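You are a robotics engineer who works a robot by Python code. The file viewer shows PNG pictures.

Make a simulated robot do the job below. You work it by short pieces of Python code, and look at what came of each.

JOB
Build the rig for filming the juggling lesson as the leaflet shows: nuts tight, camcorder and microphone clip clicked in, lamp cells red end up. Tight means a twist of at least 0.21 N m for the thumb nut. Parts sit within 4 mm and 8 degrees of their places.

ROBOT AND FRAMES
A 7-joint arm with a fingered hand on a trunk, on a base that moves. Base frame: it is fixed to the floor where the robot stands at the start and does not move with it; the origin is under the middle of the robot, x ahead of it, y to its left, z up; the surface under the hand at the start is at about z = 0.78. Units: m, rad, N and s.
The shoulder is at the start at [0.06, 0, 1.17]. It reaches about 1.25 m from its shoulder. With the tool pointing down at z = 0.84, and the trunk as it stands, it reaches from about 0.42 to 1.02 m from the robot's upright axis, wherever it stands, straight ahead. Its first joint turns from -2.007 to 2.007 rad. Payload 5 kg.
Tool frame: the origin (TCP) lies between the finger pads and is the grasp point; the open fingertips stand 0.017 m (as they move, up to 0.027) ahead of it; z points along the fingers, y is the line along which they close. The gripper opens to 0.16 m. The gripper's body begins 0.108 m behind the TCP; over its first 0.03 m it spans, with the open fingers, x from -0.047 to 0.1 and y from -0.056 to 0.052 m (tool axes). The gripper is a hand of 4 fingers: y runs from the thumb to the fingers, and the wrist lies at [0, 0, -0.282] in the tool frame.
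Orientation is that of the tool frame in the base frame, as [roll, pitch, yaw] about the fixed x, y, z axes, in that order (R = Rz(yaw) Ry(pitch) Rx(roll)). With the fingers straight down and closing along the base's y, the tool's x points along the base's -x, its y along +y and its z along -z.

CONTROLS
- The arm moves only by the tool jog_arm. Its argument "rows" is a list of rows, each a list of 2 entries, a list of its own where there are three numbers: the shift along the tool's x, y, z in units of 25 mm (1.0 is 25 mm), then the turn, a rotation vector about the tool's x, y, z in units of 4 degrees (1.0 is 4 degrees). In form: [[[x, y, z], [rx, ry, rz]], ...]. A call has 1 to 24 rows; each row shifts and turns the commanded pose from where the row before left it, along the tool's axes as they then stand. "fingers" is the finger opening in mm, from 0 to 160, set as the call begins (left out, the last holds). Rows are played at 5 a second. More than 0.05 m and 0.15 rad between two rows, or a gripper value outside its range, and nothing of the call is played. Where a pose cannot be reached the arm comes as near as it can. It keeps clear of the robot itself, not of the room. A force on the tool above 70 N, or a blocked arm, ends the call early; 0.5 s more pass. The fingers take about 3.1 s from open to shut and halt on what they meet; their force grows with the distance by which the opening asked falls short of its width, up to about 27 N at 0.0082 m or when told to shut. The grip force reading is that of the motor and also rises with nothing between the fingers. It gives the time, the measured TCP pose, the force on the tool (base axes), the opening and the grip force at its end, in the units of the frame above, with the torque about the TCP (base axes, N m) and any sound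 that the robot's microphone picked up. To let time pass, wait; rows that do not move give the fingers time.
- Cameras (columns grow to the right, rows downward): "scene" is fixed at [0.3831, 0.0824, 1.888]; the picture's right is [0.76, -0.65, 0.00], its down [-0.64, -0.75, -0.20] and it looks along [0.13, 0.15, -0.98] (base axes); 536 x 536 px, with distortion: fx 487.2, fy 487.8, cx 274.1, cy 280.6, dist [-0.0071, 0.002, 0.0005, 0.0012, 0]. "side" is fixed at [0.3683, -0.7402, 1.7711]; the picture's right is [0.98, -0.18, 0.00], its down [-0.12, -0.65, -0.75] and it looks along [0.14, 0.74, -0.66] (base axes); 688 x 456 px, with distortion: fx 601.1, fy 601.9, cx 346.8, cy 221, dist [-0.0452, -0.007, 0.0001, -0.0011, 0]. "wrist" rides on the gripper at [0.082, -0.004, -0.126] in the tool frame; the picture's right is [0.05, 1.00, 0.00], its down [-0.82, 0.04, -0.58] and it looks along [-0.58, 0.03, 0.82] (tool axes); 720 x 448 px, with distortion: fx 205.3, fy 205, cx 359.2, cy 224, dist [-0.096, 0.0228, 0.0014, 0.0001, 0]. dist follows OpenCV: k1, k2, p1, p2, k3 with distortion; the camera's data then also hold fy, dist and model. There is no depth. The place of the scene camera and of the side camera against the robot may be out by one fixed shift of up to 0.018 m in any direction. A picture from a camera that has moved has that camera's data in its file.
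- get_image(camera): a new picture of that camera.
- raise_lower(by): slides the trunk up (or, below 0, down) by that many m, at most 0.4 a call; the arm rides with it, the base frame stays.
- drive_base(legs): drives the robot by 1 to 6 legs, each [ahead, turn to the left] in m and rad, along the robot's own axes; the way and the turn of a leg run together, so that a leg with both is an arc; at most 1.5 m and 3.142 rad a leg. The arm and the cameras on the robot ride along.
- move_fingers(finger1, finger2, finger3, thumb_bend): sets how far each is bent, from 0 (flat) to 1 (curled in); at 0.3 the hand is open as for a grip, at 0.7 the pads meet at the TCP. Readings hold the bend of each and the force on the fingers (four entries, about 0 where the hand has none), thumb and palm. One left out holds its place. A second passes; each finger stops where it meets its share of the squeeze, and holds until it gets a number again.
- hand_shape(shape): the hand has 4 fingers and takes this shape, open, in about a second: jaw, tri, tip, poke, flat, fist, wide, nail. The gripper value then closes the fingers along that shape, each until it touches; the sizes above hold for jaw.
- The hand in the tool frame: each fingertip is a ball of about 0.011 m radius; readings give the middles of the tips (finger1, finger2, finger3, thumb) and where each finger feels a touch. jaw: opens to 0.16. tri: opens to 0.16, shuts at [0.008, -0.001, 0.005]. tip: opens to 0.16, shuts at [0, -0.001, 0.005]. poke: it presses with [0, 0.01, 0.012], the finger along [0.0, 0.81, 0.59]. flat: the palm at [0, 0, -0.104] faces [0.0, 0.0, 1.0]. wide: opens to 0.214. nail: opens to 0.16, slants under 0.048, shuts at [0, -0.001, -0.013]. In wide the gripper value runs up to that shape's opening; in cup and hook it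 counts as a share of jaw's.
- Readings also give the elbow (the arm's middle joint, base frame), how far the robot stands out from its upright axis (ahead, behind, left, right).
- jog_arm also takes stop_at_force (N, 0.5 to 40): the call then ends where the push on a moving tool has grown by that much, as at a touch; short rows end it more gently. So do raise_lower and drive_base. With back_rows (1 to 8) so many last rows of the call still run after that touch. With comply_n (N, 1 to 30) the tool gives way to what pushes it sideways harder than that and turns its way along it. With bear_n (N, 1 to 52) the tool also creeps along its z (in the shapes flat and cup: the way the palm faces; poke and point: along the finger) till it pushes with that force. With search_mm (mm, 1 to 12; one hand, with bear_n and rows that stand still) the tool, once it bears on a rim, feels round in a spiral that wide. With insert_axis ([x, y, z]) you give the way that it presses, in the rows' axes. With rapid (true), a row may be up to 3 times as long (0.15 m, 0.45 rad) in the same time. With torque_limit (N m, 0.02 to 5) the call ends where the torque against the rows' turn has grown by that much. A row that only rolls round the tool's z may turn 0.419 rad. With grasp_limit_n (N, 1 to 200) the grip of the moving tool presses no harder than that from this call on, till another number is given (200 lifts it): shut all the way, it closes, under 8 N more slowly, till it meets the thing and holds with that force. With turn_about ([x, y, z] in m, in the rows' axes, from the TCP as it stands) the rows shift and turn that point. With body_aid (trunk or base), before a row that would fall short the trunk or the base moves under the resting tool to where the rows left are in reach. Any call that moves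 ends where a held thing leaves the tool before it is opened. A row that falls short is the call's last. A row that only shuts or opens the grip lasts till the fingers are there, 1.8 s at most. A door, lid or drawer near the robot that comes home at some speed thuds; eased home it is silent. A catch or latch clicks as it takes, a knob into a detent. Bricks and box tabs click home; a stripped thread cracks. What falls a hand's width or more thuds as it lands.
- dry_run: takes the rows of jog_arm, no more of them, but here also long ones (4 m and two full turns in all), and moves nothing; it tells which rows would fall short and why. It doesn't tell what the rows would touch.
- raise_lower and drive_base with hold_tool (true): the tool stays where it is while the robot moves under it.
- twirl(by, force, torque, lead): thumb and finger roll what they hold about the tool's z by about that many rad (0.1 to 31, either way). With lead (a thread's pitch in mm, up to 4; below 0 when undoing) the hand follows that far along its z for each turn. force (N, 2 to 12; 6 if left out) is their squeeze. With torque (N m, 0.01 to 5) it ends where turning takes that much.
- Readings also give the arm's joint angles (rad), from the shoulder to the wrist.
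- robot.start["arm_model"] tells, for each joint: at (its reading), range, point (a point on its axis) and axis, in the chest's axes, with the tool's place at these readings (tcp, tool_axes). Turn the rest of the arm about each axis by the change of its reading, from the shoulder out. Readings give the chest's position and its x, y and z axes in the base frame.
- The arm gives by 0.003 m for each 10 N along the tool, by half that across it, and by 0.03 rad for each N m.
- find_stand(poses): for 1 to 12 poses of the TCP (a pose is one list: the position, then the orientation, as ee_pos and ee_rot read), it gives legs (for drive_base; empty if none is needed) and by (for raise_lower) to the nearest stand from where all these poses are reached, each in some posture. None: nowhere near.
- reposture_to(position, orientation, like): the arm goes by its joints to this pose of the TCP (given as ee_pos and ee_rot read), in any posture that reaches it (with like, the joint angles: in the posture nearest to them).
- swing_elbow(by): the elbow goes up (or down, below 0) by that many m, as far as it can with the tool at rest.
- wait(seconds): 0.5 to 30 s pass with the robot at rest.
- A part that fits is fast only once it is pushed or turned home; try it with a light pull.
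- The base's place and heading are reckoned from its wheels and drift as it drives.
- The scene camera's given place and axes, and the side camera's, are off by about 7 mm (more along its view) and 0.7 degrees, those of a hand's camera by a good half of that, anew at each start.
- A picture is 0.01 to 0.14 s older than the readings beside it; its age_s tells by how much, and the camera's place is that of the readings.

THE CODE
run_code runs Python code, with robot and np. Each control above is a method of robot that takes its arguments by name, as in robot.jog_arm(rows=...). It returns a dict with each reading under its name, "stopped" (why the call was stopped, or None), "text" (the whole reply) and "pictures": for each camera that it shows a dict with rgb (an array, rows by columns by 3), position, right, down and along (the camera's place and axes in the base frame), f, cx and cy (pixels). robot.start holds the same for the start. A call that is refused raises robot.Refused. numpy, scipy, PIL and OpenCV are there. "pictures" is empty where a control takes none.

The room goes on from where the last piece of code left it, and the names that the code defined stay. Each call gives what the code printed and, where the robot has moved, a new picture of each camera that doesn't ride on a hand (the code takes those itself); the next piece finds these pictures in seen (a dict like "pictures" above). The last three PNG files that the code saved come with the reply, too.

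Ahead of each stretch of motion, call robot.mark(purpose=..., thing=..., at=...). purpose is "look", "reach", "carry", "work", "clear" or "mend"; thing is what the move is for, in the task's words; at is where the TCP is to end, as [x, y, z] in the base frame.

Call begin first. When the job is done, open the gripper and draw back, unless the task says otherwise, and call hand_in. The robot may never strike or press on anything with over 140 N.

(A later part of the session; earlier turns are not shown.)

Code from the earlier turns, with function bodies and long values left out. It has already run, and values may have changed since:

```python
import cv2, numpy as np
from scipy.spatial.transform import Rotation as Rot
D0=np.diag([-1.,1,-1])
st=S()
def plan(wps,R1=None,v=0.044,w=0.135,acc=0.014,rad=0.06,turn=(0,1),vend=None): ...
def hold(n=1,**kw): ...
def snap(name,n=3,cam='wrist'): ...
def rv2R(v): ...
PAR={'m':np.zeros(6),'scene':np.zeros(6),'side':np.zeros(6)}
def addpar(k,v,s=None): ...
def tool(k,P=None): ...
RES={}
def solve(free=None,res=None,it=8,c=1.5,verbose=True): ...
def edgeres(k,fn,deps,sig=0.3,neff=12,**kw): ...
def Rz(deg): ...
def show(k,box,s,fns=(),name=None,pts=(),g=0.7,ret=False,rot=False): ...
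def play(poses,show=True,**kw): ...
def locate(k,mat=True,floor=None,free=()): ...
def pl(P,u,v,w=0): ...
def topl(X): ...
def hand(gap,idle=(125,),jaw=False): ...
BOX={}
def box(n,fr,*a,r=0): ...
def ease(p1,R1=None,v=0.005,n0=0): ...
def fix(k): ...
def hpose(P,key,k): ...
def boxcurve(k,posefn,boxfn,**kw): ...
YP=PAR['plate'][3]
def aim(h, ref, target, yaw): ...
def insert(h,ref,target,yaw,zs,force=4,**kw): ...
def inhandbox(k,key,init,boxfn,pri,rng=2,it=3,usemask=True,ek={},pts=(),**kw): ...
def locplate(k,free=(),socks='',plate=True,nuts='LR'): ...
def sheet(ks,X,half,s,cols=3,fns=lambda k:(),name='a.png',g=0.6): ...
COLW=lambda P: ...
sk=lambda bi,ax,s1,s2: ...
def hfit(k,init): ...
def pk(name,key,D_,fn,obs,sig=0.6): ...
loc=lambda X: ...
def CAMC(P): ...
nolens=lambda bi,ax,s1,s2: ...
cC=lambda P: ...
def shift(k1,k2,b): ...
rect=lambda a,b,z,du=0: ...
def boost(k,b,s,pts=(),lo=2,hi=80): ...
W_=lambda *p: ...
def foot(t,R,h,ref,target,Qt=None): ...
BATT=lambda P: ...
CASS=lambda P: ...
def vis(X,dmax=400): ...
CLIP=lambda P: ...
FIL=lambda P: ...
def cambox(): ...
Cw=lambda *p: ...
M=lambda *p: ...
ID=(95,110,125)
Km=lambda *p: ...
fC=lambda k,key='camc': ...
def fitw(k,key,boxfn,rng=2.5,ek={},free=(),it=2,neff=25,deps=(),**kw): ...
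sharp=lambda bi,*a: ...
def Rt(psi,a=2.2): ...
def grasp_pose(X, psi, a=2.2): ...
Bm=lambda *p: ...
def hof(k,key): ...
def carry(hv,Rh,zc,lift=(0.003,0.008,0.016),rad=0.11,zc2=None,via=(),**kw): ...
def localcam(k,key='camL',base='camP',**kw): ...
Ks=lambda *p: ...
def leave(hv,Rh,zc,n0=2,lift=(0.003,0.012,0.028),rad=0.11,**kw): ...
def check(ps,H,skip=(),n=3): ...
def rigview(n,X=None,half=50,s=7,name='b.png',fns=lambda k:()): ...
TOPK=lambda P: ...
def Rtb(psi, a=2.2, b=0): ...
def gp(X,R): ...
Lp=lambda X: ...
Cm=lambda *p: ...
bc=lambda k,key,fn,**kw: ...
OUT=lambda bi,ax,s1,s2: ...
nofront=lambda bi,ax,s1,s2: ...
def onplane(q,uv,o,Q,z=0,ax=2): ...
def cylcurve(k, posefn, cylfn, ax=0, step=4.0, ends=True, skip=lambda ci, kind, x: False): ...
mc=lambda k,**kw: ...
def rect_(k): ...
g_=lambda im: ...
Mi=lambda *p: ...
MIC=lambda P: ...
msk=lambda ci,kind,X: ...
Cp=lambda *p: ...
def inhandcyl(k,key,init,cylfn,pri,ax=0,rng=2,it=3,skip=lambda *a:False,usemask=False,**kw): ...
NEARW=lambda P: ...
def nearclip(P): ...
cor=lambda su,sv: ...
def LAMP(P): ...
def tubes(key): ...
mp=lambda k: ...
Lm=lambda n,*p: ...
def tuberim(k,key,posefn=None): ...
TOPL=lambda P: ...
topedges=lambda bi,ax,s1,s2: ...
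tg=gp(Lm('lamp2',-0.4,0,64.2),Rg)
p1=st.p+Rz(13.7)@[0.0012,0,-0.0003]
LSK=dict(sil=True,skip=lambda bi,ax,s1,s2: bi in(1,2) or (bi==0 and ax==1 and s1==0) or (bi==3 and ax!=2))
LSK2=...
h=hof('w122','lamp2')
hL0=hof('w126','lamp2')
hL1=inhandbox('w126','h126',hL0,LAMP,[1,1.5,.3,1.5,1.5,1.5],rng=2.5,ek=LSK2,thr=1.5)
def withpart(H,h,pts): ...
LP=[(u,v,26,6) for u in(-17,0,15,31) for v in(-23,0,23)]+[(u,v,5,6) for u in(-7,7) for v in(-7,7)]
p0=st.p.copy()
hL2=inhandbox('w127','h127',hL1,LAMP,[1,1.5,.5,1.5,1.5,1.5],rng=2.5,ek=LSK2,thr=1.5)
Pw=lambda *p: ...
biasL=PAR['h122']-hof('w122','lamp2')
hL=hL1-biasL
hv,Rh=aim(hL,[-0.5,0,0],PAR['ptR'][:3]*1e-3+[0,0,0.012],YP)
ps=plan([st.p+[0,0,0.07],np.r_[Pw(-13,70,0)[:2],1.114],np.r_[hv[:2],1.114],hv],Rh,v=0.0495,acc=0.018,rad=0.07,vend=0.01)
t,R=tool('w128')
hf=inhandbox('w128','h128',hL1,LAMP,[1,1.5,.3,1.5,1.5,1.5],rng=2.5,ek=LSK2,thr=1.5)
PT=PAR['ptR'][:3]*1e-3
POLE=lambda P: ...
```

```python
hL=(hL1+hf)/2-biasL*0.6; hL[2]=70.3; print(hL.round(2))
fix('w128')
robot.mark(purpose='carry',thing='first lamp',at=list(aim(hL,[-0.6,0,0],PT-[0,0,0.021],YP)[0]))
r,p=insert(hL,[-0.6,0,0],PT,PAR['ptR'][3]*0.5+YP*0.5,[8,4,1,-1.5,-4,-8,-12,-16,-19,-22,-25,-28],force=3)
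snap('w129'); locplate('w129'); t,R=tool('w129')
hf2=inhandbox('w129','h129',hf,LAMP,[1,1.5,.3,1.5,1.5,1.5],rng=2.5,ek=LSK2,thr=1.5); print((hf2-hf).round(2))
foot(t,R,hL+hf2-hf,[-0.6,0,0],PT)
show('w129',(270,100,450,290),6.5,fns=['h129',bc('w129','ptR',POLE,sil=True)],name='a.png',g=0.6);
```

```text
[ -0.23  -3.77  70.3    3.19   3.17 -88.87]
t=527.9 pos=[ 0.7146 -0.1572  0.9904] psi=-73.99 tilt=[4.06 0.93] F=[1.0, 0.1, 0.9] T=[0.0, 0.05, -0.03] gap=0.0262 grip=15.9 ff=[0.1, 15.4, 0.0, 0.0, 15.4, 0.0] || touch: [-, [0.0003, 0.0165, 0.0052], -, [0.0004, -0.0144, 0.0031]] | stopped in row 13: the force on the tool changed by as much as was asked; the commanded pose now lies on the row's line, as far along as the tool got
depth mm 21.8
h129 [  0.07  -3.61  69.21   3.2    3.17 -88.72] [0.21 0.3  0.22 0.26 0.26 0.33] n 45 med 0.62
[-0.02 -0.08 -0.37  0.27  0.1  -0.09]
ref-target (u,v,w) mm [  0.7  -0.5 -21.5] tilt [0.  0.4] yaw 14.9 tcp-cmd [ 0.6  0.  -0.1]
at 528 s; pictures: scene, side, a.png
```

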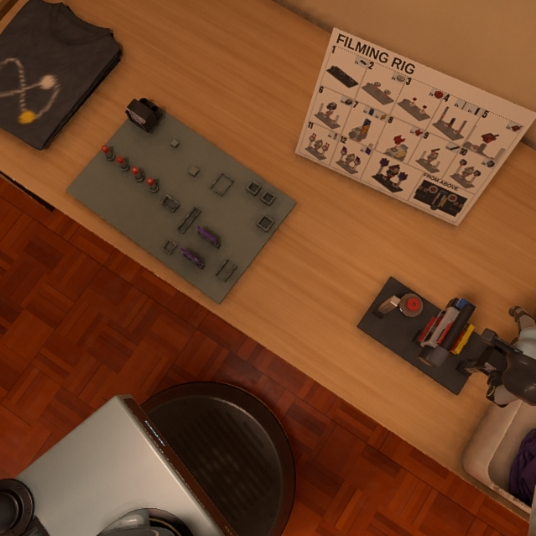

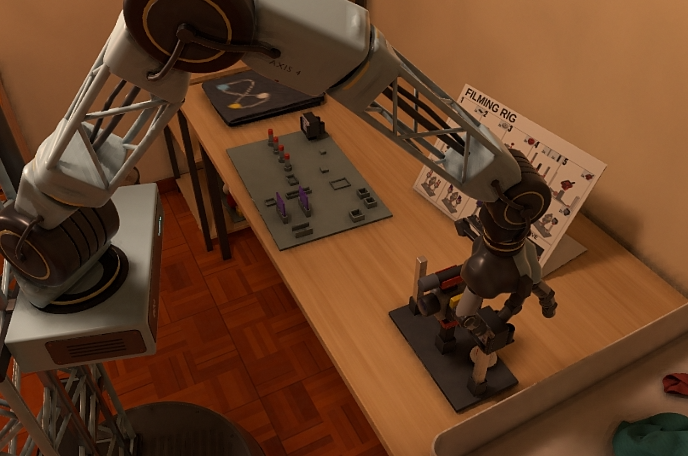

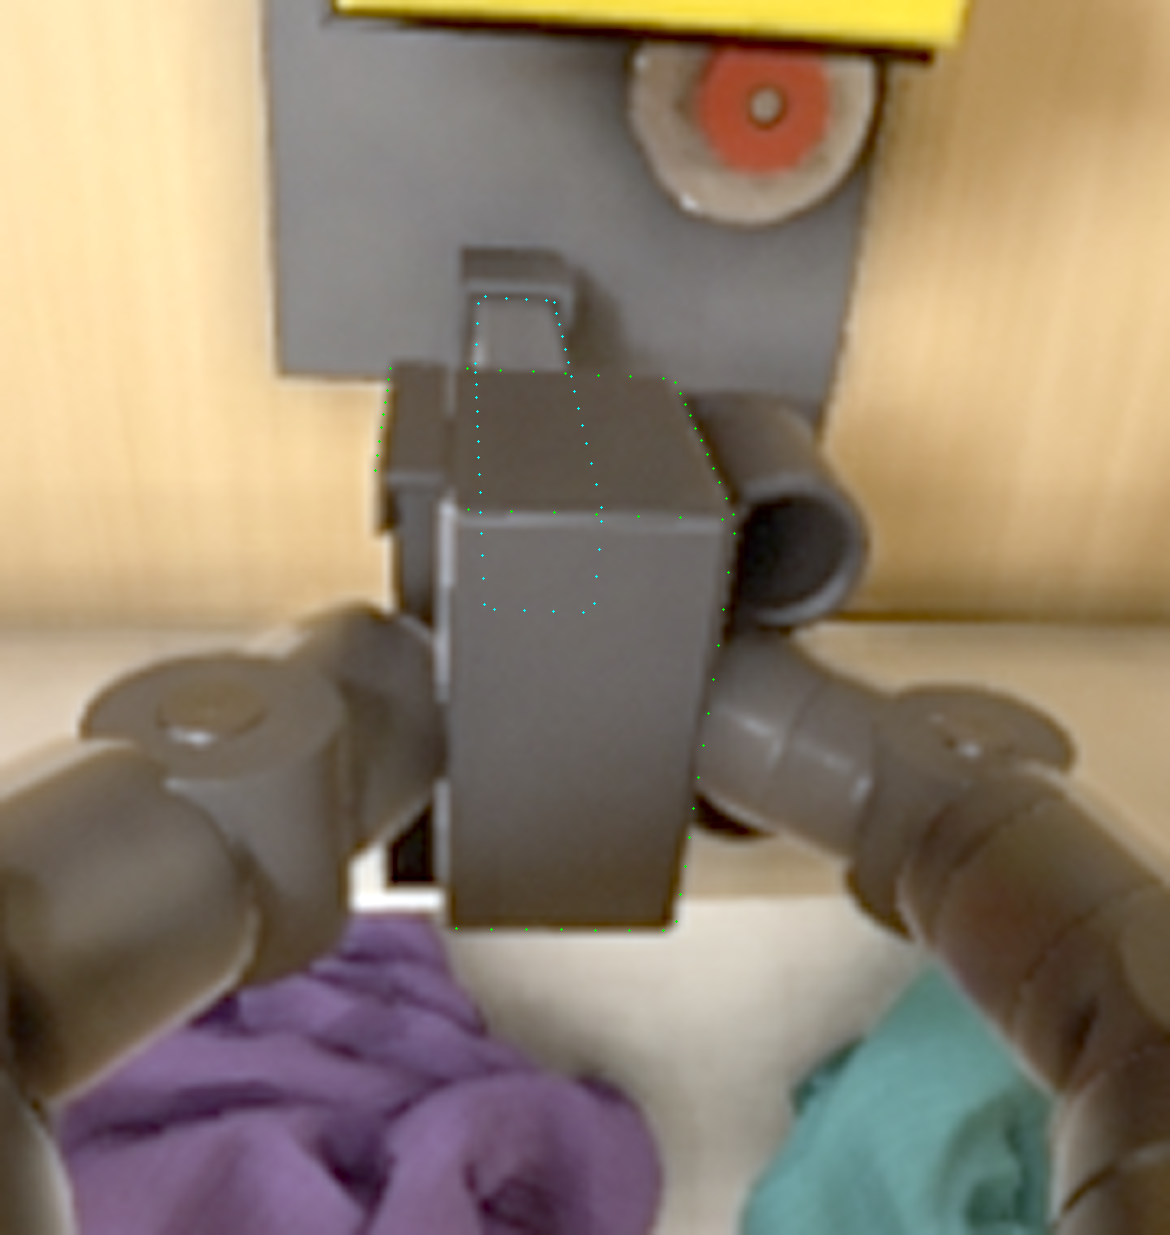

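```python
fix('w129'); p0=st.p.copy()
robot.mark(purpose='clear',thing='first lamp',at=list(p0+[0,0,0.04]))
r=play([(p0+[0,0,z],st.R) for z in (0.0002,0.0004,0.003,0.012,0.026,0.04)],fingers=41)
snap('w130'); locplate('w130')
addpar('lampR',[*(PT*1e3+Rz(YP)@[0.6,0,-21.6]),YP,0,0],[1,1,0.3,1.5,1.5,1.5])
fitw('w130','lampR',LAMP,ek=LSK2,thr=1.5); print(topl(PAR['lampR'][:3]*1e-3))
show('w130',(290,100,430,250),8,fns=[bc('w130','lampR',LAMP,**LSK2),tubes('lampR')],name='b.png',g=0.6)
def lampbox(n):
    c=topl(PAR[n][:3]*1e-3); box(n,'pl',c[0]-15,c[0]+14.5,c[1]-28,c[1]+28,c[2]+21,c[2]+69.6); box(n+'f','pl',c[0]-23,c[0]+36,c[1]-28,c[1]+28,c[2]+20,c[2]+52); box(n+'r','pl',c[0]-23,c[0]-14,c[1]-28,c[1]+28,c[2]+20,c[2]+61.2)
lampbox('lampR')
Rg=Rtb(PAR['lamp1'][3]-90,2.6,0); tg=gp(Lm('lamp1',-0.3,0,65.6),Rg); hv=tg+[0,0,0.026]
fix('w130')
ps=plan([np.r_[st.p[:2],1.07],np.r_[Pw(-13,60,0)[:2],1.07],np.r_[hv[:2],0.96],hv],Rg,v=0.0495,acc=0.022,rad=0.08,vend=0.012); print(len(ps)); check(ps,hand(41,ID),n=4)
robot.mark(purpose='reach',thing='second lamp',at=list(tg))
r=play(ps)
snap('w131'); locate('w131'); t,R=tool('w131'); print('tcp-hover (u,v,w)',((t-hv)@Rz(13.7)*1e3).round(1),np.degrees(Rot.from_matrix(Rg.T@R).as_rotvec()))
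fitw('w131','lamp1',LAMP,ek=LSK2,thr=1.5)
show('w131',(270,110,450,280),7,fns=[bc('w131','lamp1',LAMP),tubes('lamp1')],name='a.png',g=0.5);
```

```text
t=531.4 pos=[ 0.7165 -0.1568  1.0289] psi=-73.99 tilt=[4.06 0.93] F=[-0.3, -0.8, -0.5] T=[-0.01, 0.03, 0.0] gap=0.0425 grip=0.2 ff=[0.0, 0.1, 0.0, 0.1, 0.0, 0.1]
lampR [ 716.47 -157.7   919.7    14.95    0.37    0.55] [0.38 0.3  0.27 0.32 0.27 0.35] n 54 med 0.64
[ -12.3825 -107.7463  129.6261]
23
[(17.6, 'lamp1', 'th', 22), (31.3, 'micP', 'th', 3), (43.4, 'lampR', 'th', 1), (60.4, 'clipP', 'th', 4)]
t=537.0 pos=[0.5429 0.75   0.8866] psi=-76.08 tilt=[2.37 0.82] F=[0.0, 0.1, 0.9] T=[-0.02, 0.0, 0.03] gap=0.0425 grip=0.0 ff=[0.0, 0.0, 0.0, 0.1, 0.0, 0.0]
tcp-hover (u,v,w) [ 4.  -1.4  3.4] [0.1491 0.1497 0.0031]
lamp1 [538.71 749.74 786.86  14.09  -0.32  -0.19] [0.16 0.16 0.05 0.12 0.15 0.16] n 54 med 0.66
at 537 s; pictures: scene, side, b.png, a.png
```

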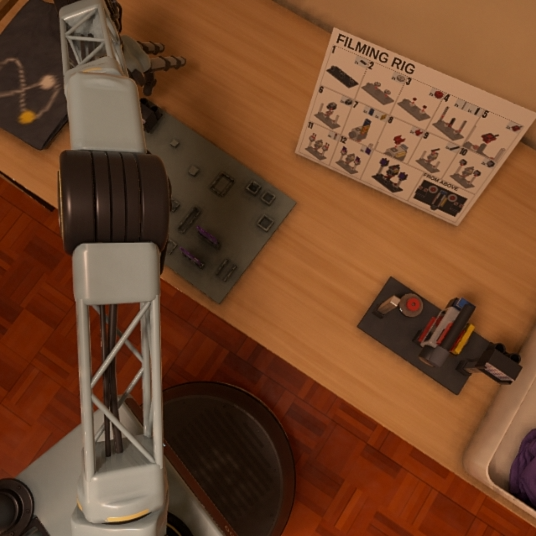

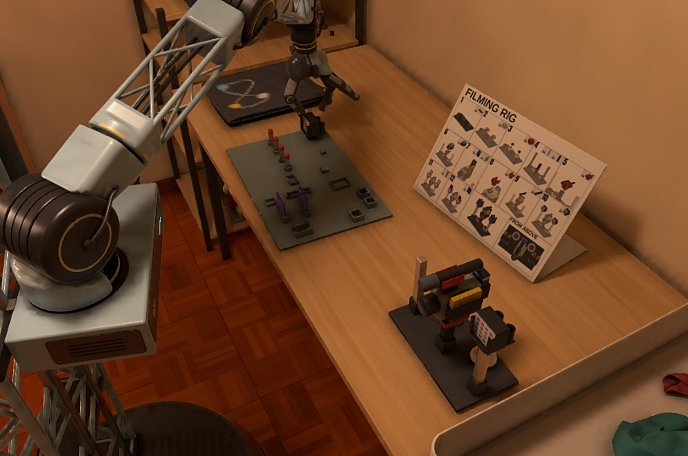

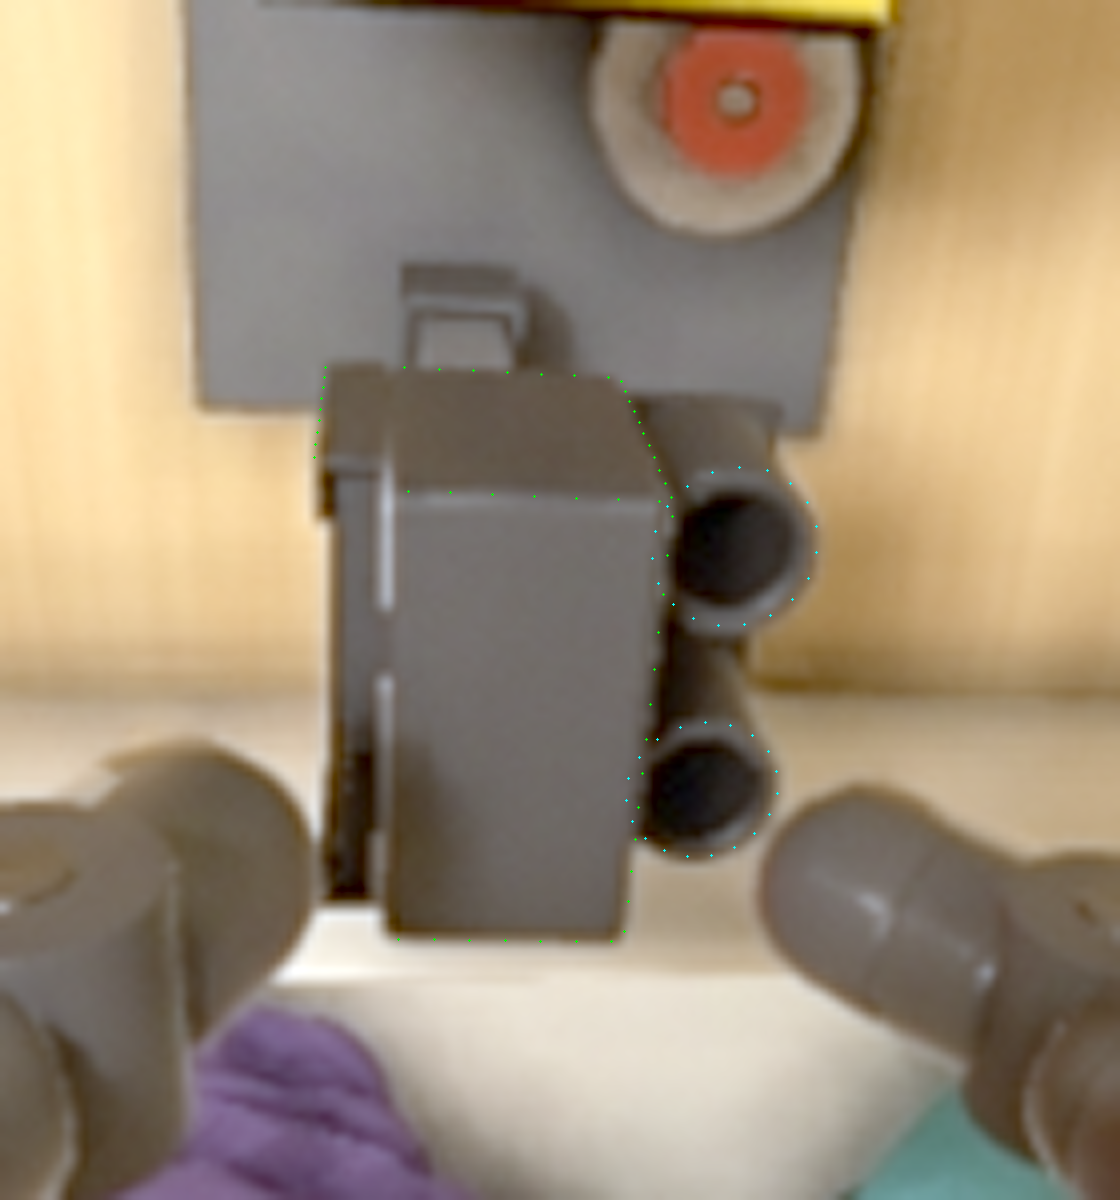

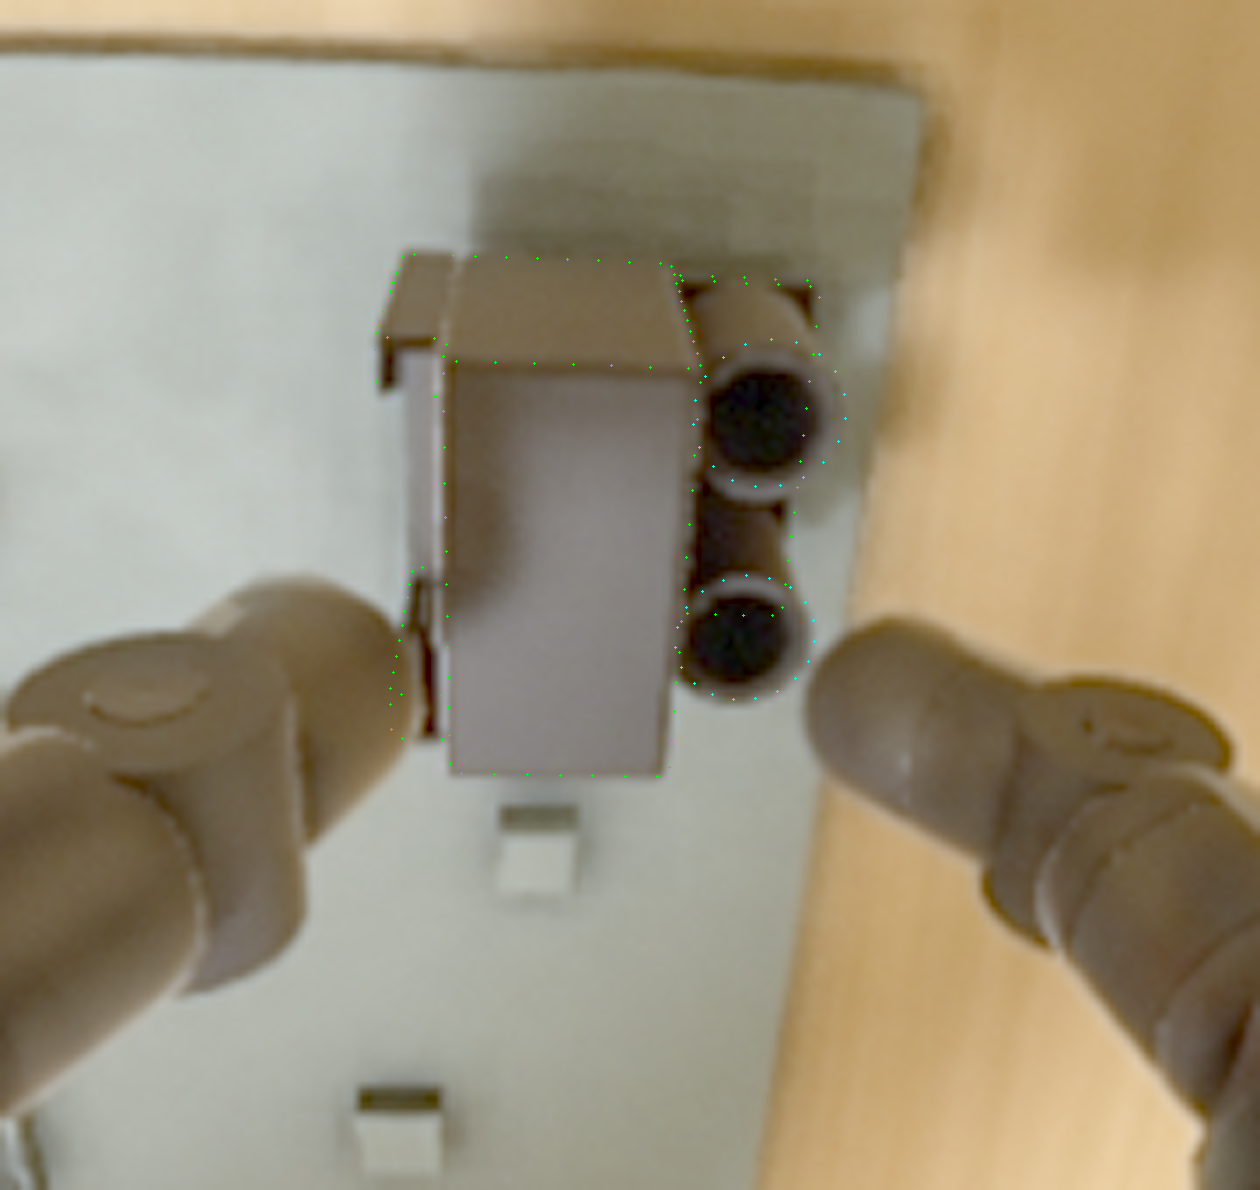

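```python
def gp2(X,R,y=0.0005): return np.array(X)-R@np.array([0,y,0.005])
Rg=Rtb(PAR['lamp1'][3]-90,2.6,0); tg=gp2(Lm('lamp1',-0.3,0,65.4),Rg)
fix('w131')
robot.mark(purpose='reach',thing='second lamp',at=list(tg))
r=play(ease(tg-[0,0,0.0006],Rg,v=0.005,n0=2),stop_at_force=3)
snap('w132',2); locate('w132'); t,R=tool('w132'); e=(t-tg)@Rz(13.7)*1e3; print('tcp-tg',e.round(1),hof('w132','lamp1'))
if not r['stopped'] and abs(e[0])<2 and -1.0<e[2]<1.1:
    r=play([(st.p-Rz(13.7)@[e[0]*0.8e-3,0,0],st.R)]*3,fingers=10,grasp_limit_n=16)
snap('w133',2); locate('w133'); t,R=tool('w133'); print('tcp-tg',((t-tg)@Rz(13.7)*1e3).round(1))
hL0=hof('w133','lamp1'); print(hL0)
show('w133',(270,130,450,290),7,fns=[bc('w133','lamp1',LAMP),tubes('lamp1')],name='a.png',g=0.5);
```

```text
t=538.8 pos=[0.5371 0.7506 0.8563] psi=-76.12 tilt=[2.26 0.56] F=[0.5, 0.1, 0.5] T=[-0.05, 0.02, -0.01] gap=0.0425 grip=0.1 ff=[0.1, 0.1, 0.0, 0.1, 0.0, 0.0]
tcp-tg [-0.6  0.4 -0.8] [ -0.899   -1.1955  69.569    2.1255   1.4986 -90.1182]
t=540.5 pos=[0.5388 0.7509 0.8559] psi=-76.13 tilt=[2.56 0.75] F=[2.0, 0.3, 0.3] T=[0.01, -0.17, -0.02] gap=0.0283 grip=15.8 ff=[0.0, 28.6, 0.0, 0.0, 12.7, 0.1] || mean force: [2.24, 0.37, 0.01] | touch: [-, [0.0002, 0.027, 0.0188], -, [-0.0002, -0.0137, 0.004]]
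tcp-tg [ 1.5  0.  -0.9]
[ -0.5332  -3.6422  69.4211   2.3784   1.6751 -90.1515]
at 540 s; pictures: scene, side, a.png
```

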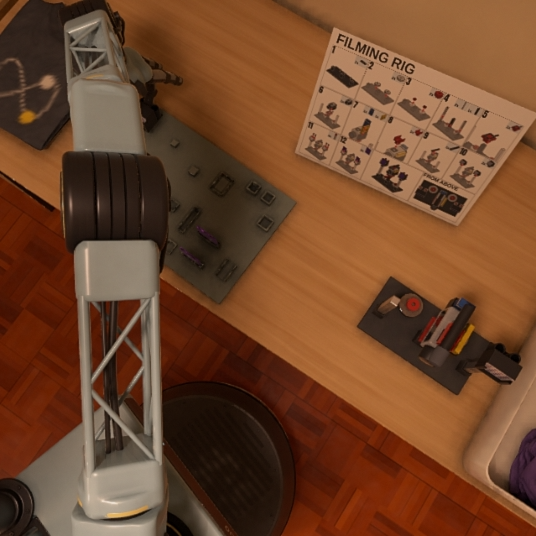

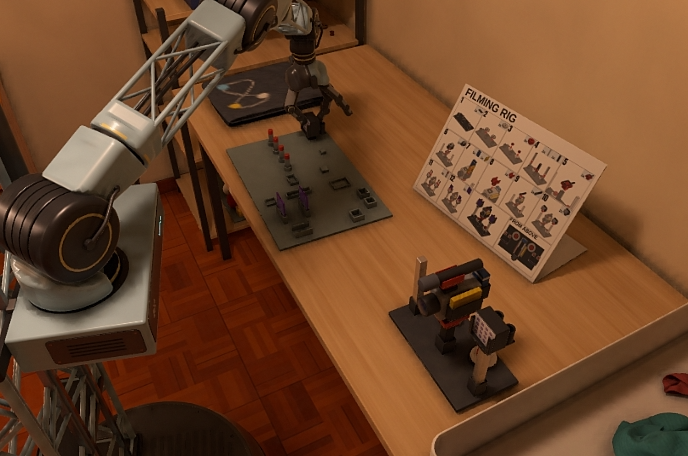

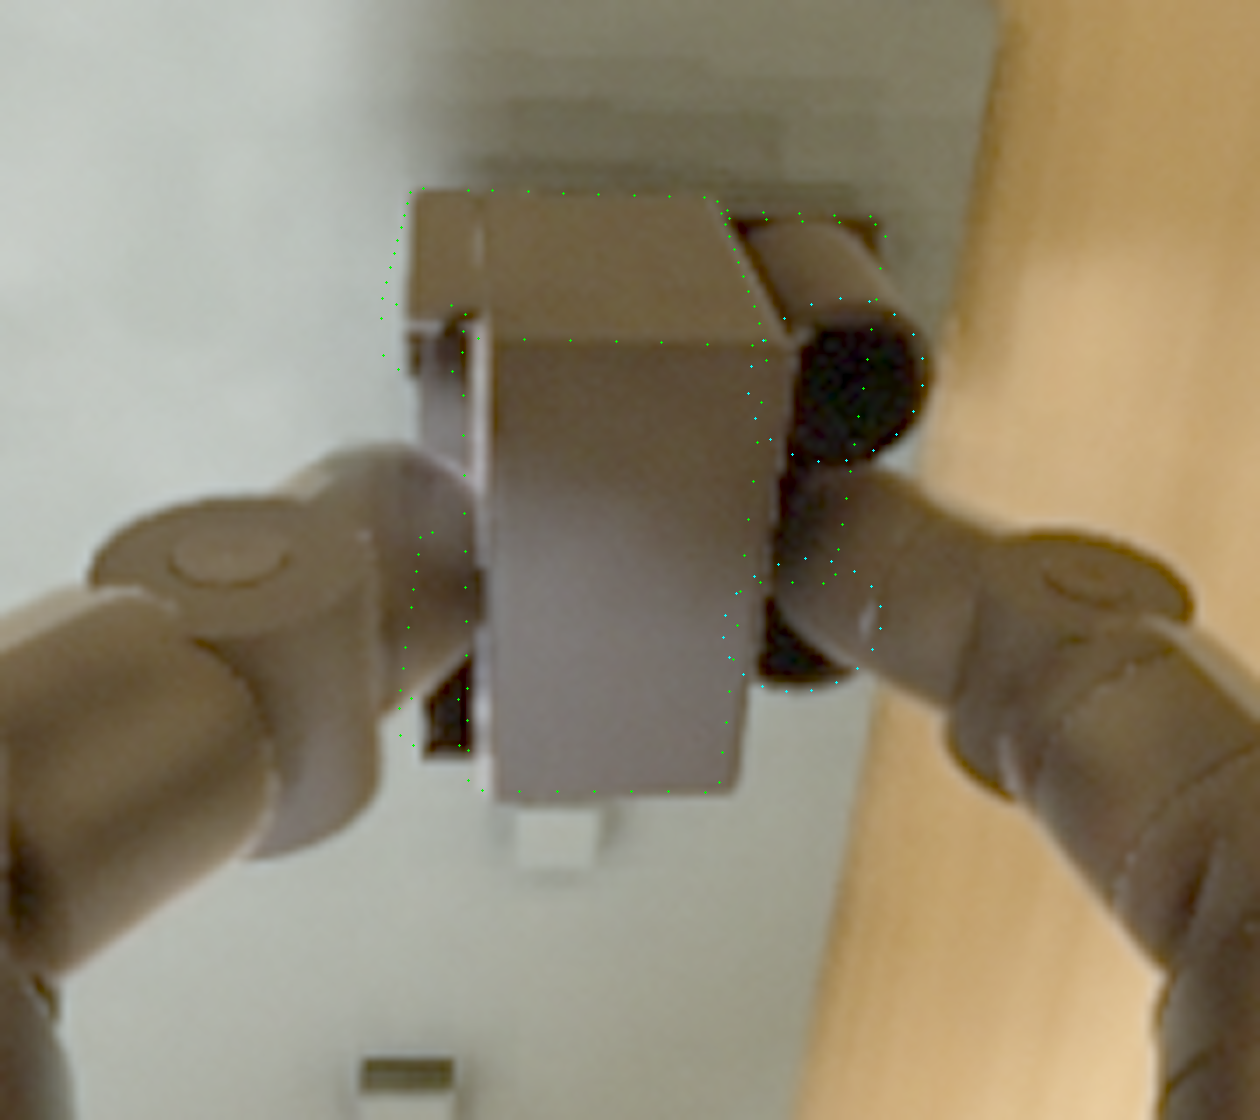

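```python
robot.mark(purpose='mend',thing='second lamp',at=list(tg+[0,0,0.0007]))
p0=st.p.copy(); p1=p0+Rz(13.7)@[0.0003,0,0.0016]
r=play([(p0,st.R),(p1,st.R),(p1,st.R)],fingers=37)
snap('w134',2); locate('w134'); h=hof('w134','lamp1'); print(h)
if 70.5<h[2]<71.8:
    r=hold(3,fingers=10,grasp_limit_n=16)
snap('w135',2); locate('w135'); t,R=tool('w135'); print('tcp-tg',((t-tg)@Rz(13.7)*1e3).round(1))
hL0=hof('w135','lamp1'); print(hL0); hL1=inhandbox('w135','h135',hL0,LAMP,[1,1.5,.3,1.5,1.5,1.5],rng=2.5,ek=LSK2,thr=1.5)
show('w135',(270,130,450,290),7,fns=['h135'],name='a.png',g=0.5);
```

```text
t=542.1 pos=[0.537  0.7509 0.8586] psi=-76.00 tilt=[2.74 0.51] F=[0.4, -0.8, -0.6] T=[-0.02, -0.05, 0.0] gap=0.037 grip=0.1 ff=[0.1, 0.0, 0.1, 0.0, 0.0, 0.0]
[ -0.6944  -2.4226  71.6579   2.224    2.0122 -90.1143]
t=543.8 pos=[0.5373 0.7507 0.8581] psi=-76.11 tilt=[2.66 0.36] F=[0.8, 0.5, -0.6] T=[0.02, 0.01, 0.01] gap=0.0257 grip=15.7 ff=[0.1, 13.6, 0.0, 0.0, 13.6, 0.1] || mean force: [0.03, 0.01, 0.01] | touch: [-, [0.0001, 0.0153, 0.0056], -, [-0.0003, -0.0154, 0.0046]]
tcp-tg [0.4 0.3 0.9]
[ -0.3199  -2.7509  71.1756   2.1603   2.0327 -90.1309]
h135 [  0.02  -2.79  71.03   2.27   1.99 -89.89] [0.19 0.3  0.26 0.23 0.25 0.47] n 41 med 0.33
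at 544 s; pictures: scene, side, a.png
```

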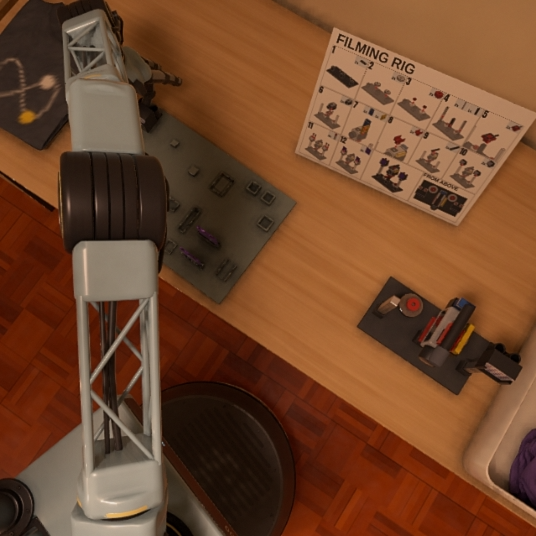

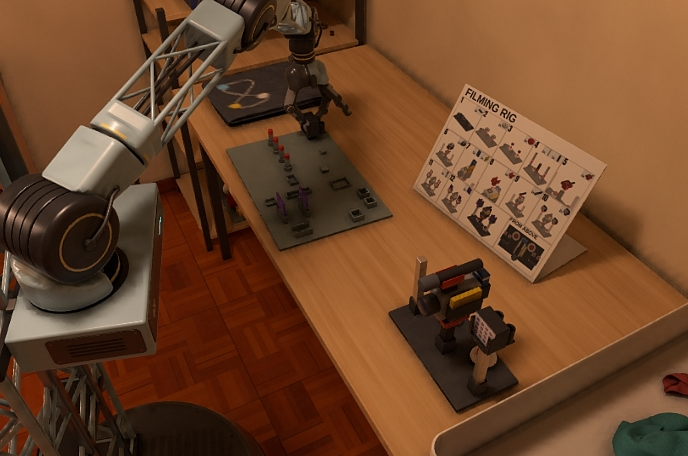

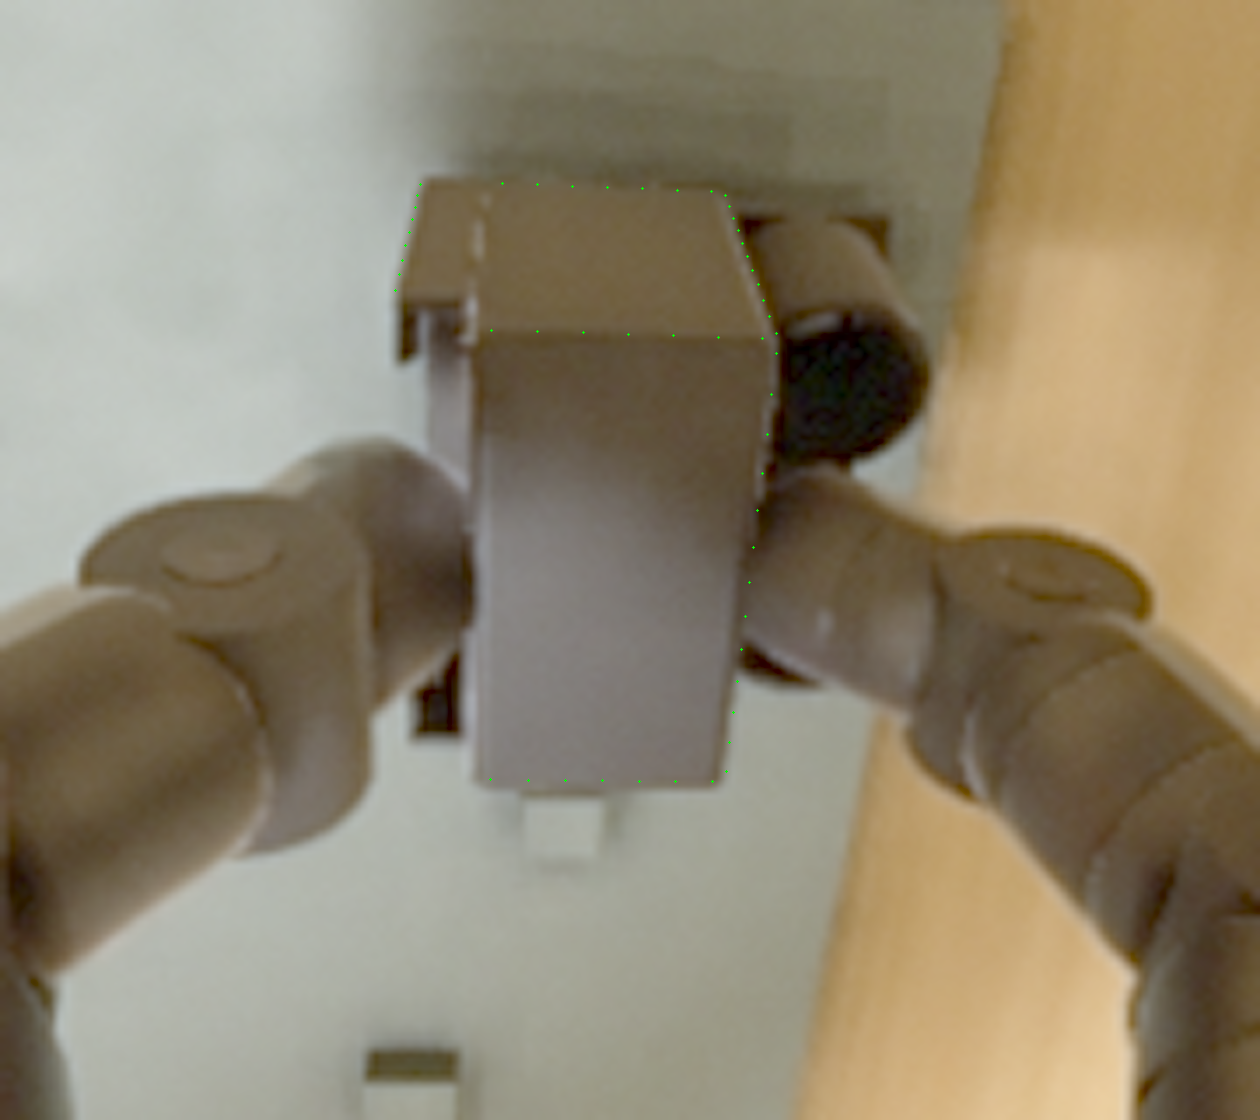

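```python
BOX.pop('lamp1'); BOX.pop('lamp1f'); PT=PAR['ptL'][:3]*1e-3
fix('w135'); p0=st.p.copy()
robot.mark(purpose='carry',thing='second lamp',at=list(aim(hL1,[-0.6,0,0],PT-[0,0,0.021],YP)[0]))
r=play([(p0+[0,0,z],st.R) for z in(0.003,0.008,0.016,0.026)])
snap('w136',2); locate('w136'); hL2=inhandbox('w136','h136',hL1,LAMP,[1,1.5,.3,1.5,1.5,1.5],rng=2.5,ek=LSK2,thr=1.5)
if not r['stopped'] and r['finger_gap']>0.024 and np.abs(hL2-hL1).max()<1.5:
    hv,Rh=aim(hL1,[-0.6,0,0],PT+[0,0,0.011],YP); fix('w136')
    ps=plan([st.p+[0,0,0.07],np.r_[Pw(-13,260,0)[:2],1.06],np.r_[hv[:2],1.06],hv],Rh,v=0.048,acc=0.016,rad=0.07,vend=0.01)
    print(len(ps)); check(ps,withpart(hand(29,ID),hL2,LP),n=4)
    r=play(ps)
    snap('w137'); locplate('w137'); t,R=tool('w137')
    hf=inhandbox('w137','h137',hL1,LAMP,[1,1.5,.3,1.5,1.5,1.5],rng=2.5,ek=LSK2,thr=1.5); print((hf-hL1).round(2))
    foot(t,R,hL1,[-0.6,0,0],PT)
    show('w137',(270,100,450,290),6.5,fns=['h137',bc('w137','ptL',POLE,sil=True)],name='a.png',g=0.6)
```

```text
t=545.1 pos=[0.539  0.7515 0.8832] psi=-76.11 tilt=[2.66 0.36] F=[0.1, -0.5, 0.5] T=[-0.01, 0.04, 0.01] gap=0.0257 grip=16.1 ff=[0.0, 13.5, 0.1, 0.0, 13.7, 0.1] || touch: [-, [-0.0005, 0.0153, 0.006], -, [0.0005, -0.0151, 0.0042]]
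h136 [ -0.11  -2.88  70.77   2.5    1.92 -89.92] [0.2  0.33 0.25 0.26 0.26 0.49] n 44 med 0.61
20
[(13.8, 'poleL', 'part', 19), (40.4, 'matS', 'part', 1), (114.6, 'cell4', 'part', 4), (136.0, 'filtA', 'part', 8)]
t=549.6 pos=[0.6565 0.0471 1.0211] psi=-75.28 tilt=[2.48 1.07] F=[-0.1, 0.2, -1.9] T=[0.04, -0.02, 0.02] gap=0.0255 grip=15.6 ff=[0.0, 13.4, 0.0, 0.0, 13.6, 0.0] || touch: [-, [0.0004, 0.0148, 0.0064], -, [0.0, -0.0155, 0.0042]]
h137 [  0.64  -2.95  70.55   1.44   2.95 -89.31] [0.21 0.28 0.22 0.24 0.26 0.34] n 45 med 0.58
[ 0.63 -0.16 -0.48 -0.83  0.96  0.58]
ref-target (u,v,w) mm [-4.  -1.7  7.3] tilt [ 0.1 -0.3] yaw 14.6 tcp-cmd [-3.2 -3.  -3.7]
at 550 s; pictures: scene, side, a.png
```

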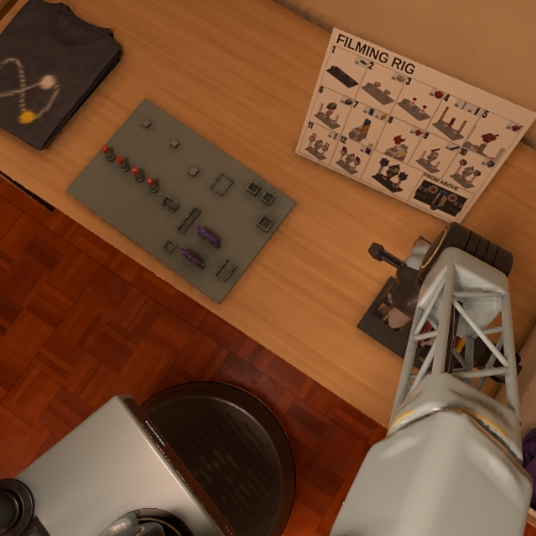

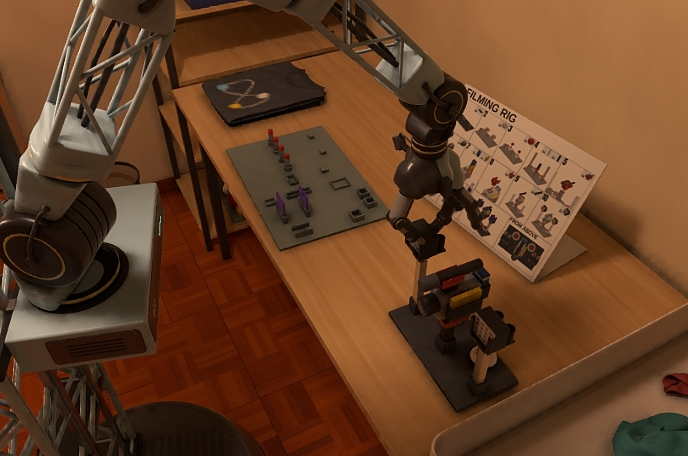

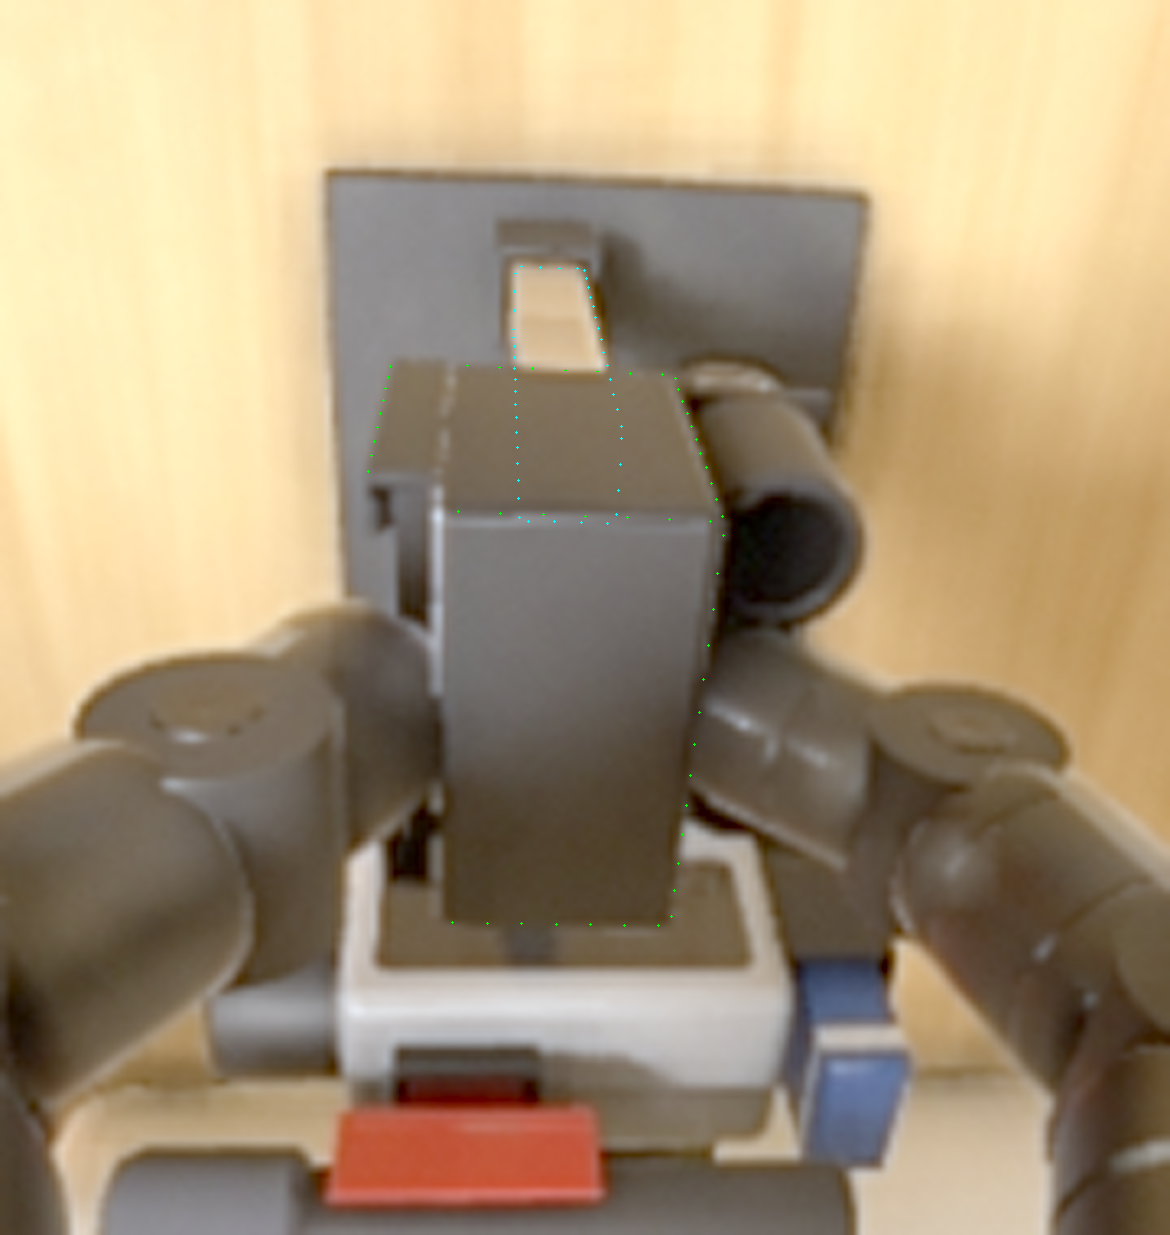

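```python
hL=(hL1+hf)/2-biasL*0.4; hL[2]=71.0; print(hL.round(2))
fix('w137')
robot.mark(purpose='carry',thing='second lamp',at=list(aim(hL,[-0.6,0,0],PT-[0,0,0.021],YP)[0]))
r,p=insert(hL,[-0.6,0,0],PT,YP,[5.5,3,0.5,-2,-4.5,-8,-12,-16,-19,-22,-25,-28],force=3)
snap('w138'); locplate('w138'); t,R=tool('w138')
hf2=inhandbox('w138','h138',hf,LAMP,[1,1.5,.3,1.5,1.5,1.5],rng=2.5,ek=LSK2,thr=1.5); print((hf2-hf).round(2))
foot(t,R,hL,[-0.6,0,0],PT)
show('w138',(270,100,450,290),6.5,fns=['h138',bc('w138','ptL',POLE,sil=True)],name='a.png',g=0.6)
print({k:PAR[k] for k in('cell1','cell2','cell3','cell4','cells')})
XC=M(-22.3,82,30); UC=sheet(['w121','w131','w102','w90','w97','w84'],XC,55,4,g=0.7,name='b.png')
```

```text
[ -0.04  -2.85  71.     2.04   2.28 -89.66]
t=551.6 pos=[0.6601 0.0537 1.0104] psi=-74.74 tilt=[2.81 0.71] F=[-1.1, 0.9, 1.2] T=[0.02, 0.02, -0.01] gap=0.0258 grip=16.0 ff=[0.1, 14.4, 0.0, 0.0, 14.5, 0.0] || touch: [-, [0.0005, 0.015, 0.0058], -, [-0.0001, -0.0152, 0.0045]] | stopped in row 8: the force on the tool changed by as much as was asked; the commanded pose now lies on the row's line, as far along as the tool got
depth mm 2.4
h138 [ -0.78  -3.32  70.29   2.87   2.46 -89.37] [0.2  0.28 0.21 0.24 0.25 0.32] n 45 med 0.51
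[-1.43 -0.36 -0.26  1.43 -0.49 -0.06]
ref-target (u,v,w) mm [ 1.1  3.  -2.4] tilt [-0.1 -0.1] yaw 14.9 tcp-cmd [ 0.1  3.1 -0.1]
{'cell1': array([419.6575, 735.8838]), 'cell2': array([430.3904, 692.3083]), 'cell3': array([441.0238, 648.7662]), 'cell4': array([451.5648, 605.0538]), 'cells': array([837.6306,   6.7826])}
at 552 s; pictures: scene, side, a.png, b.png
```

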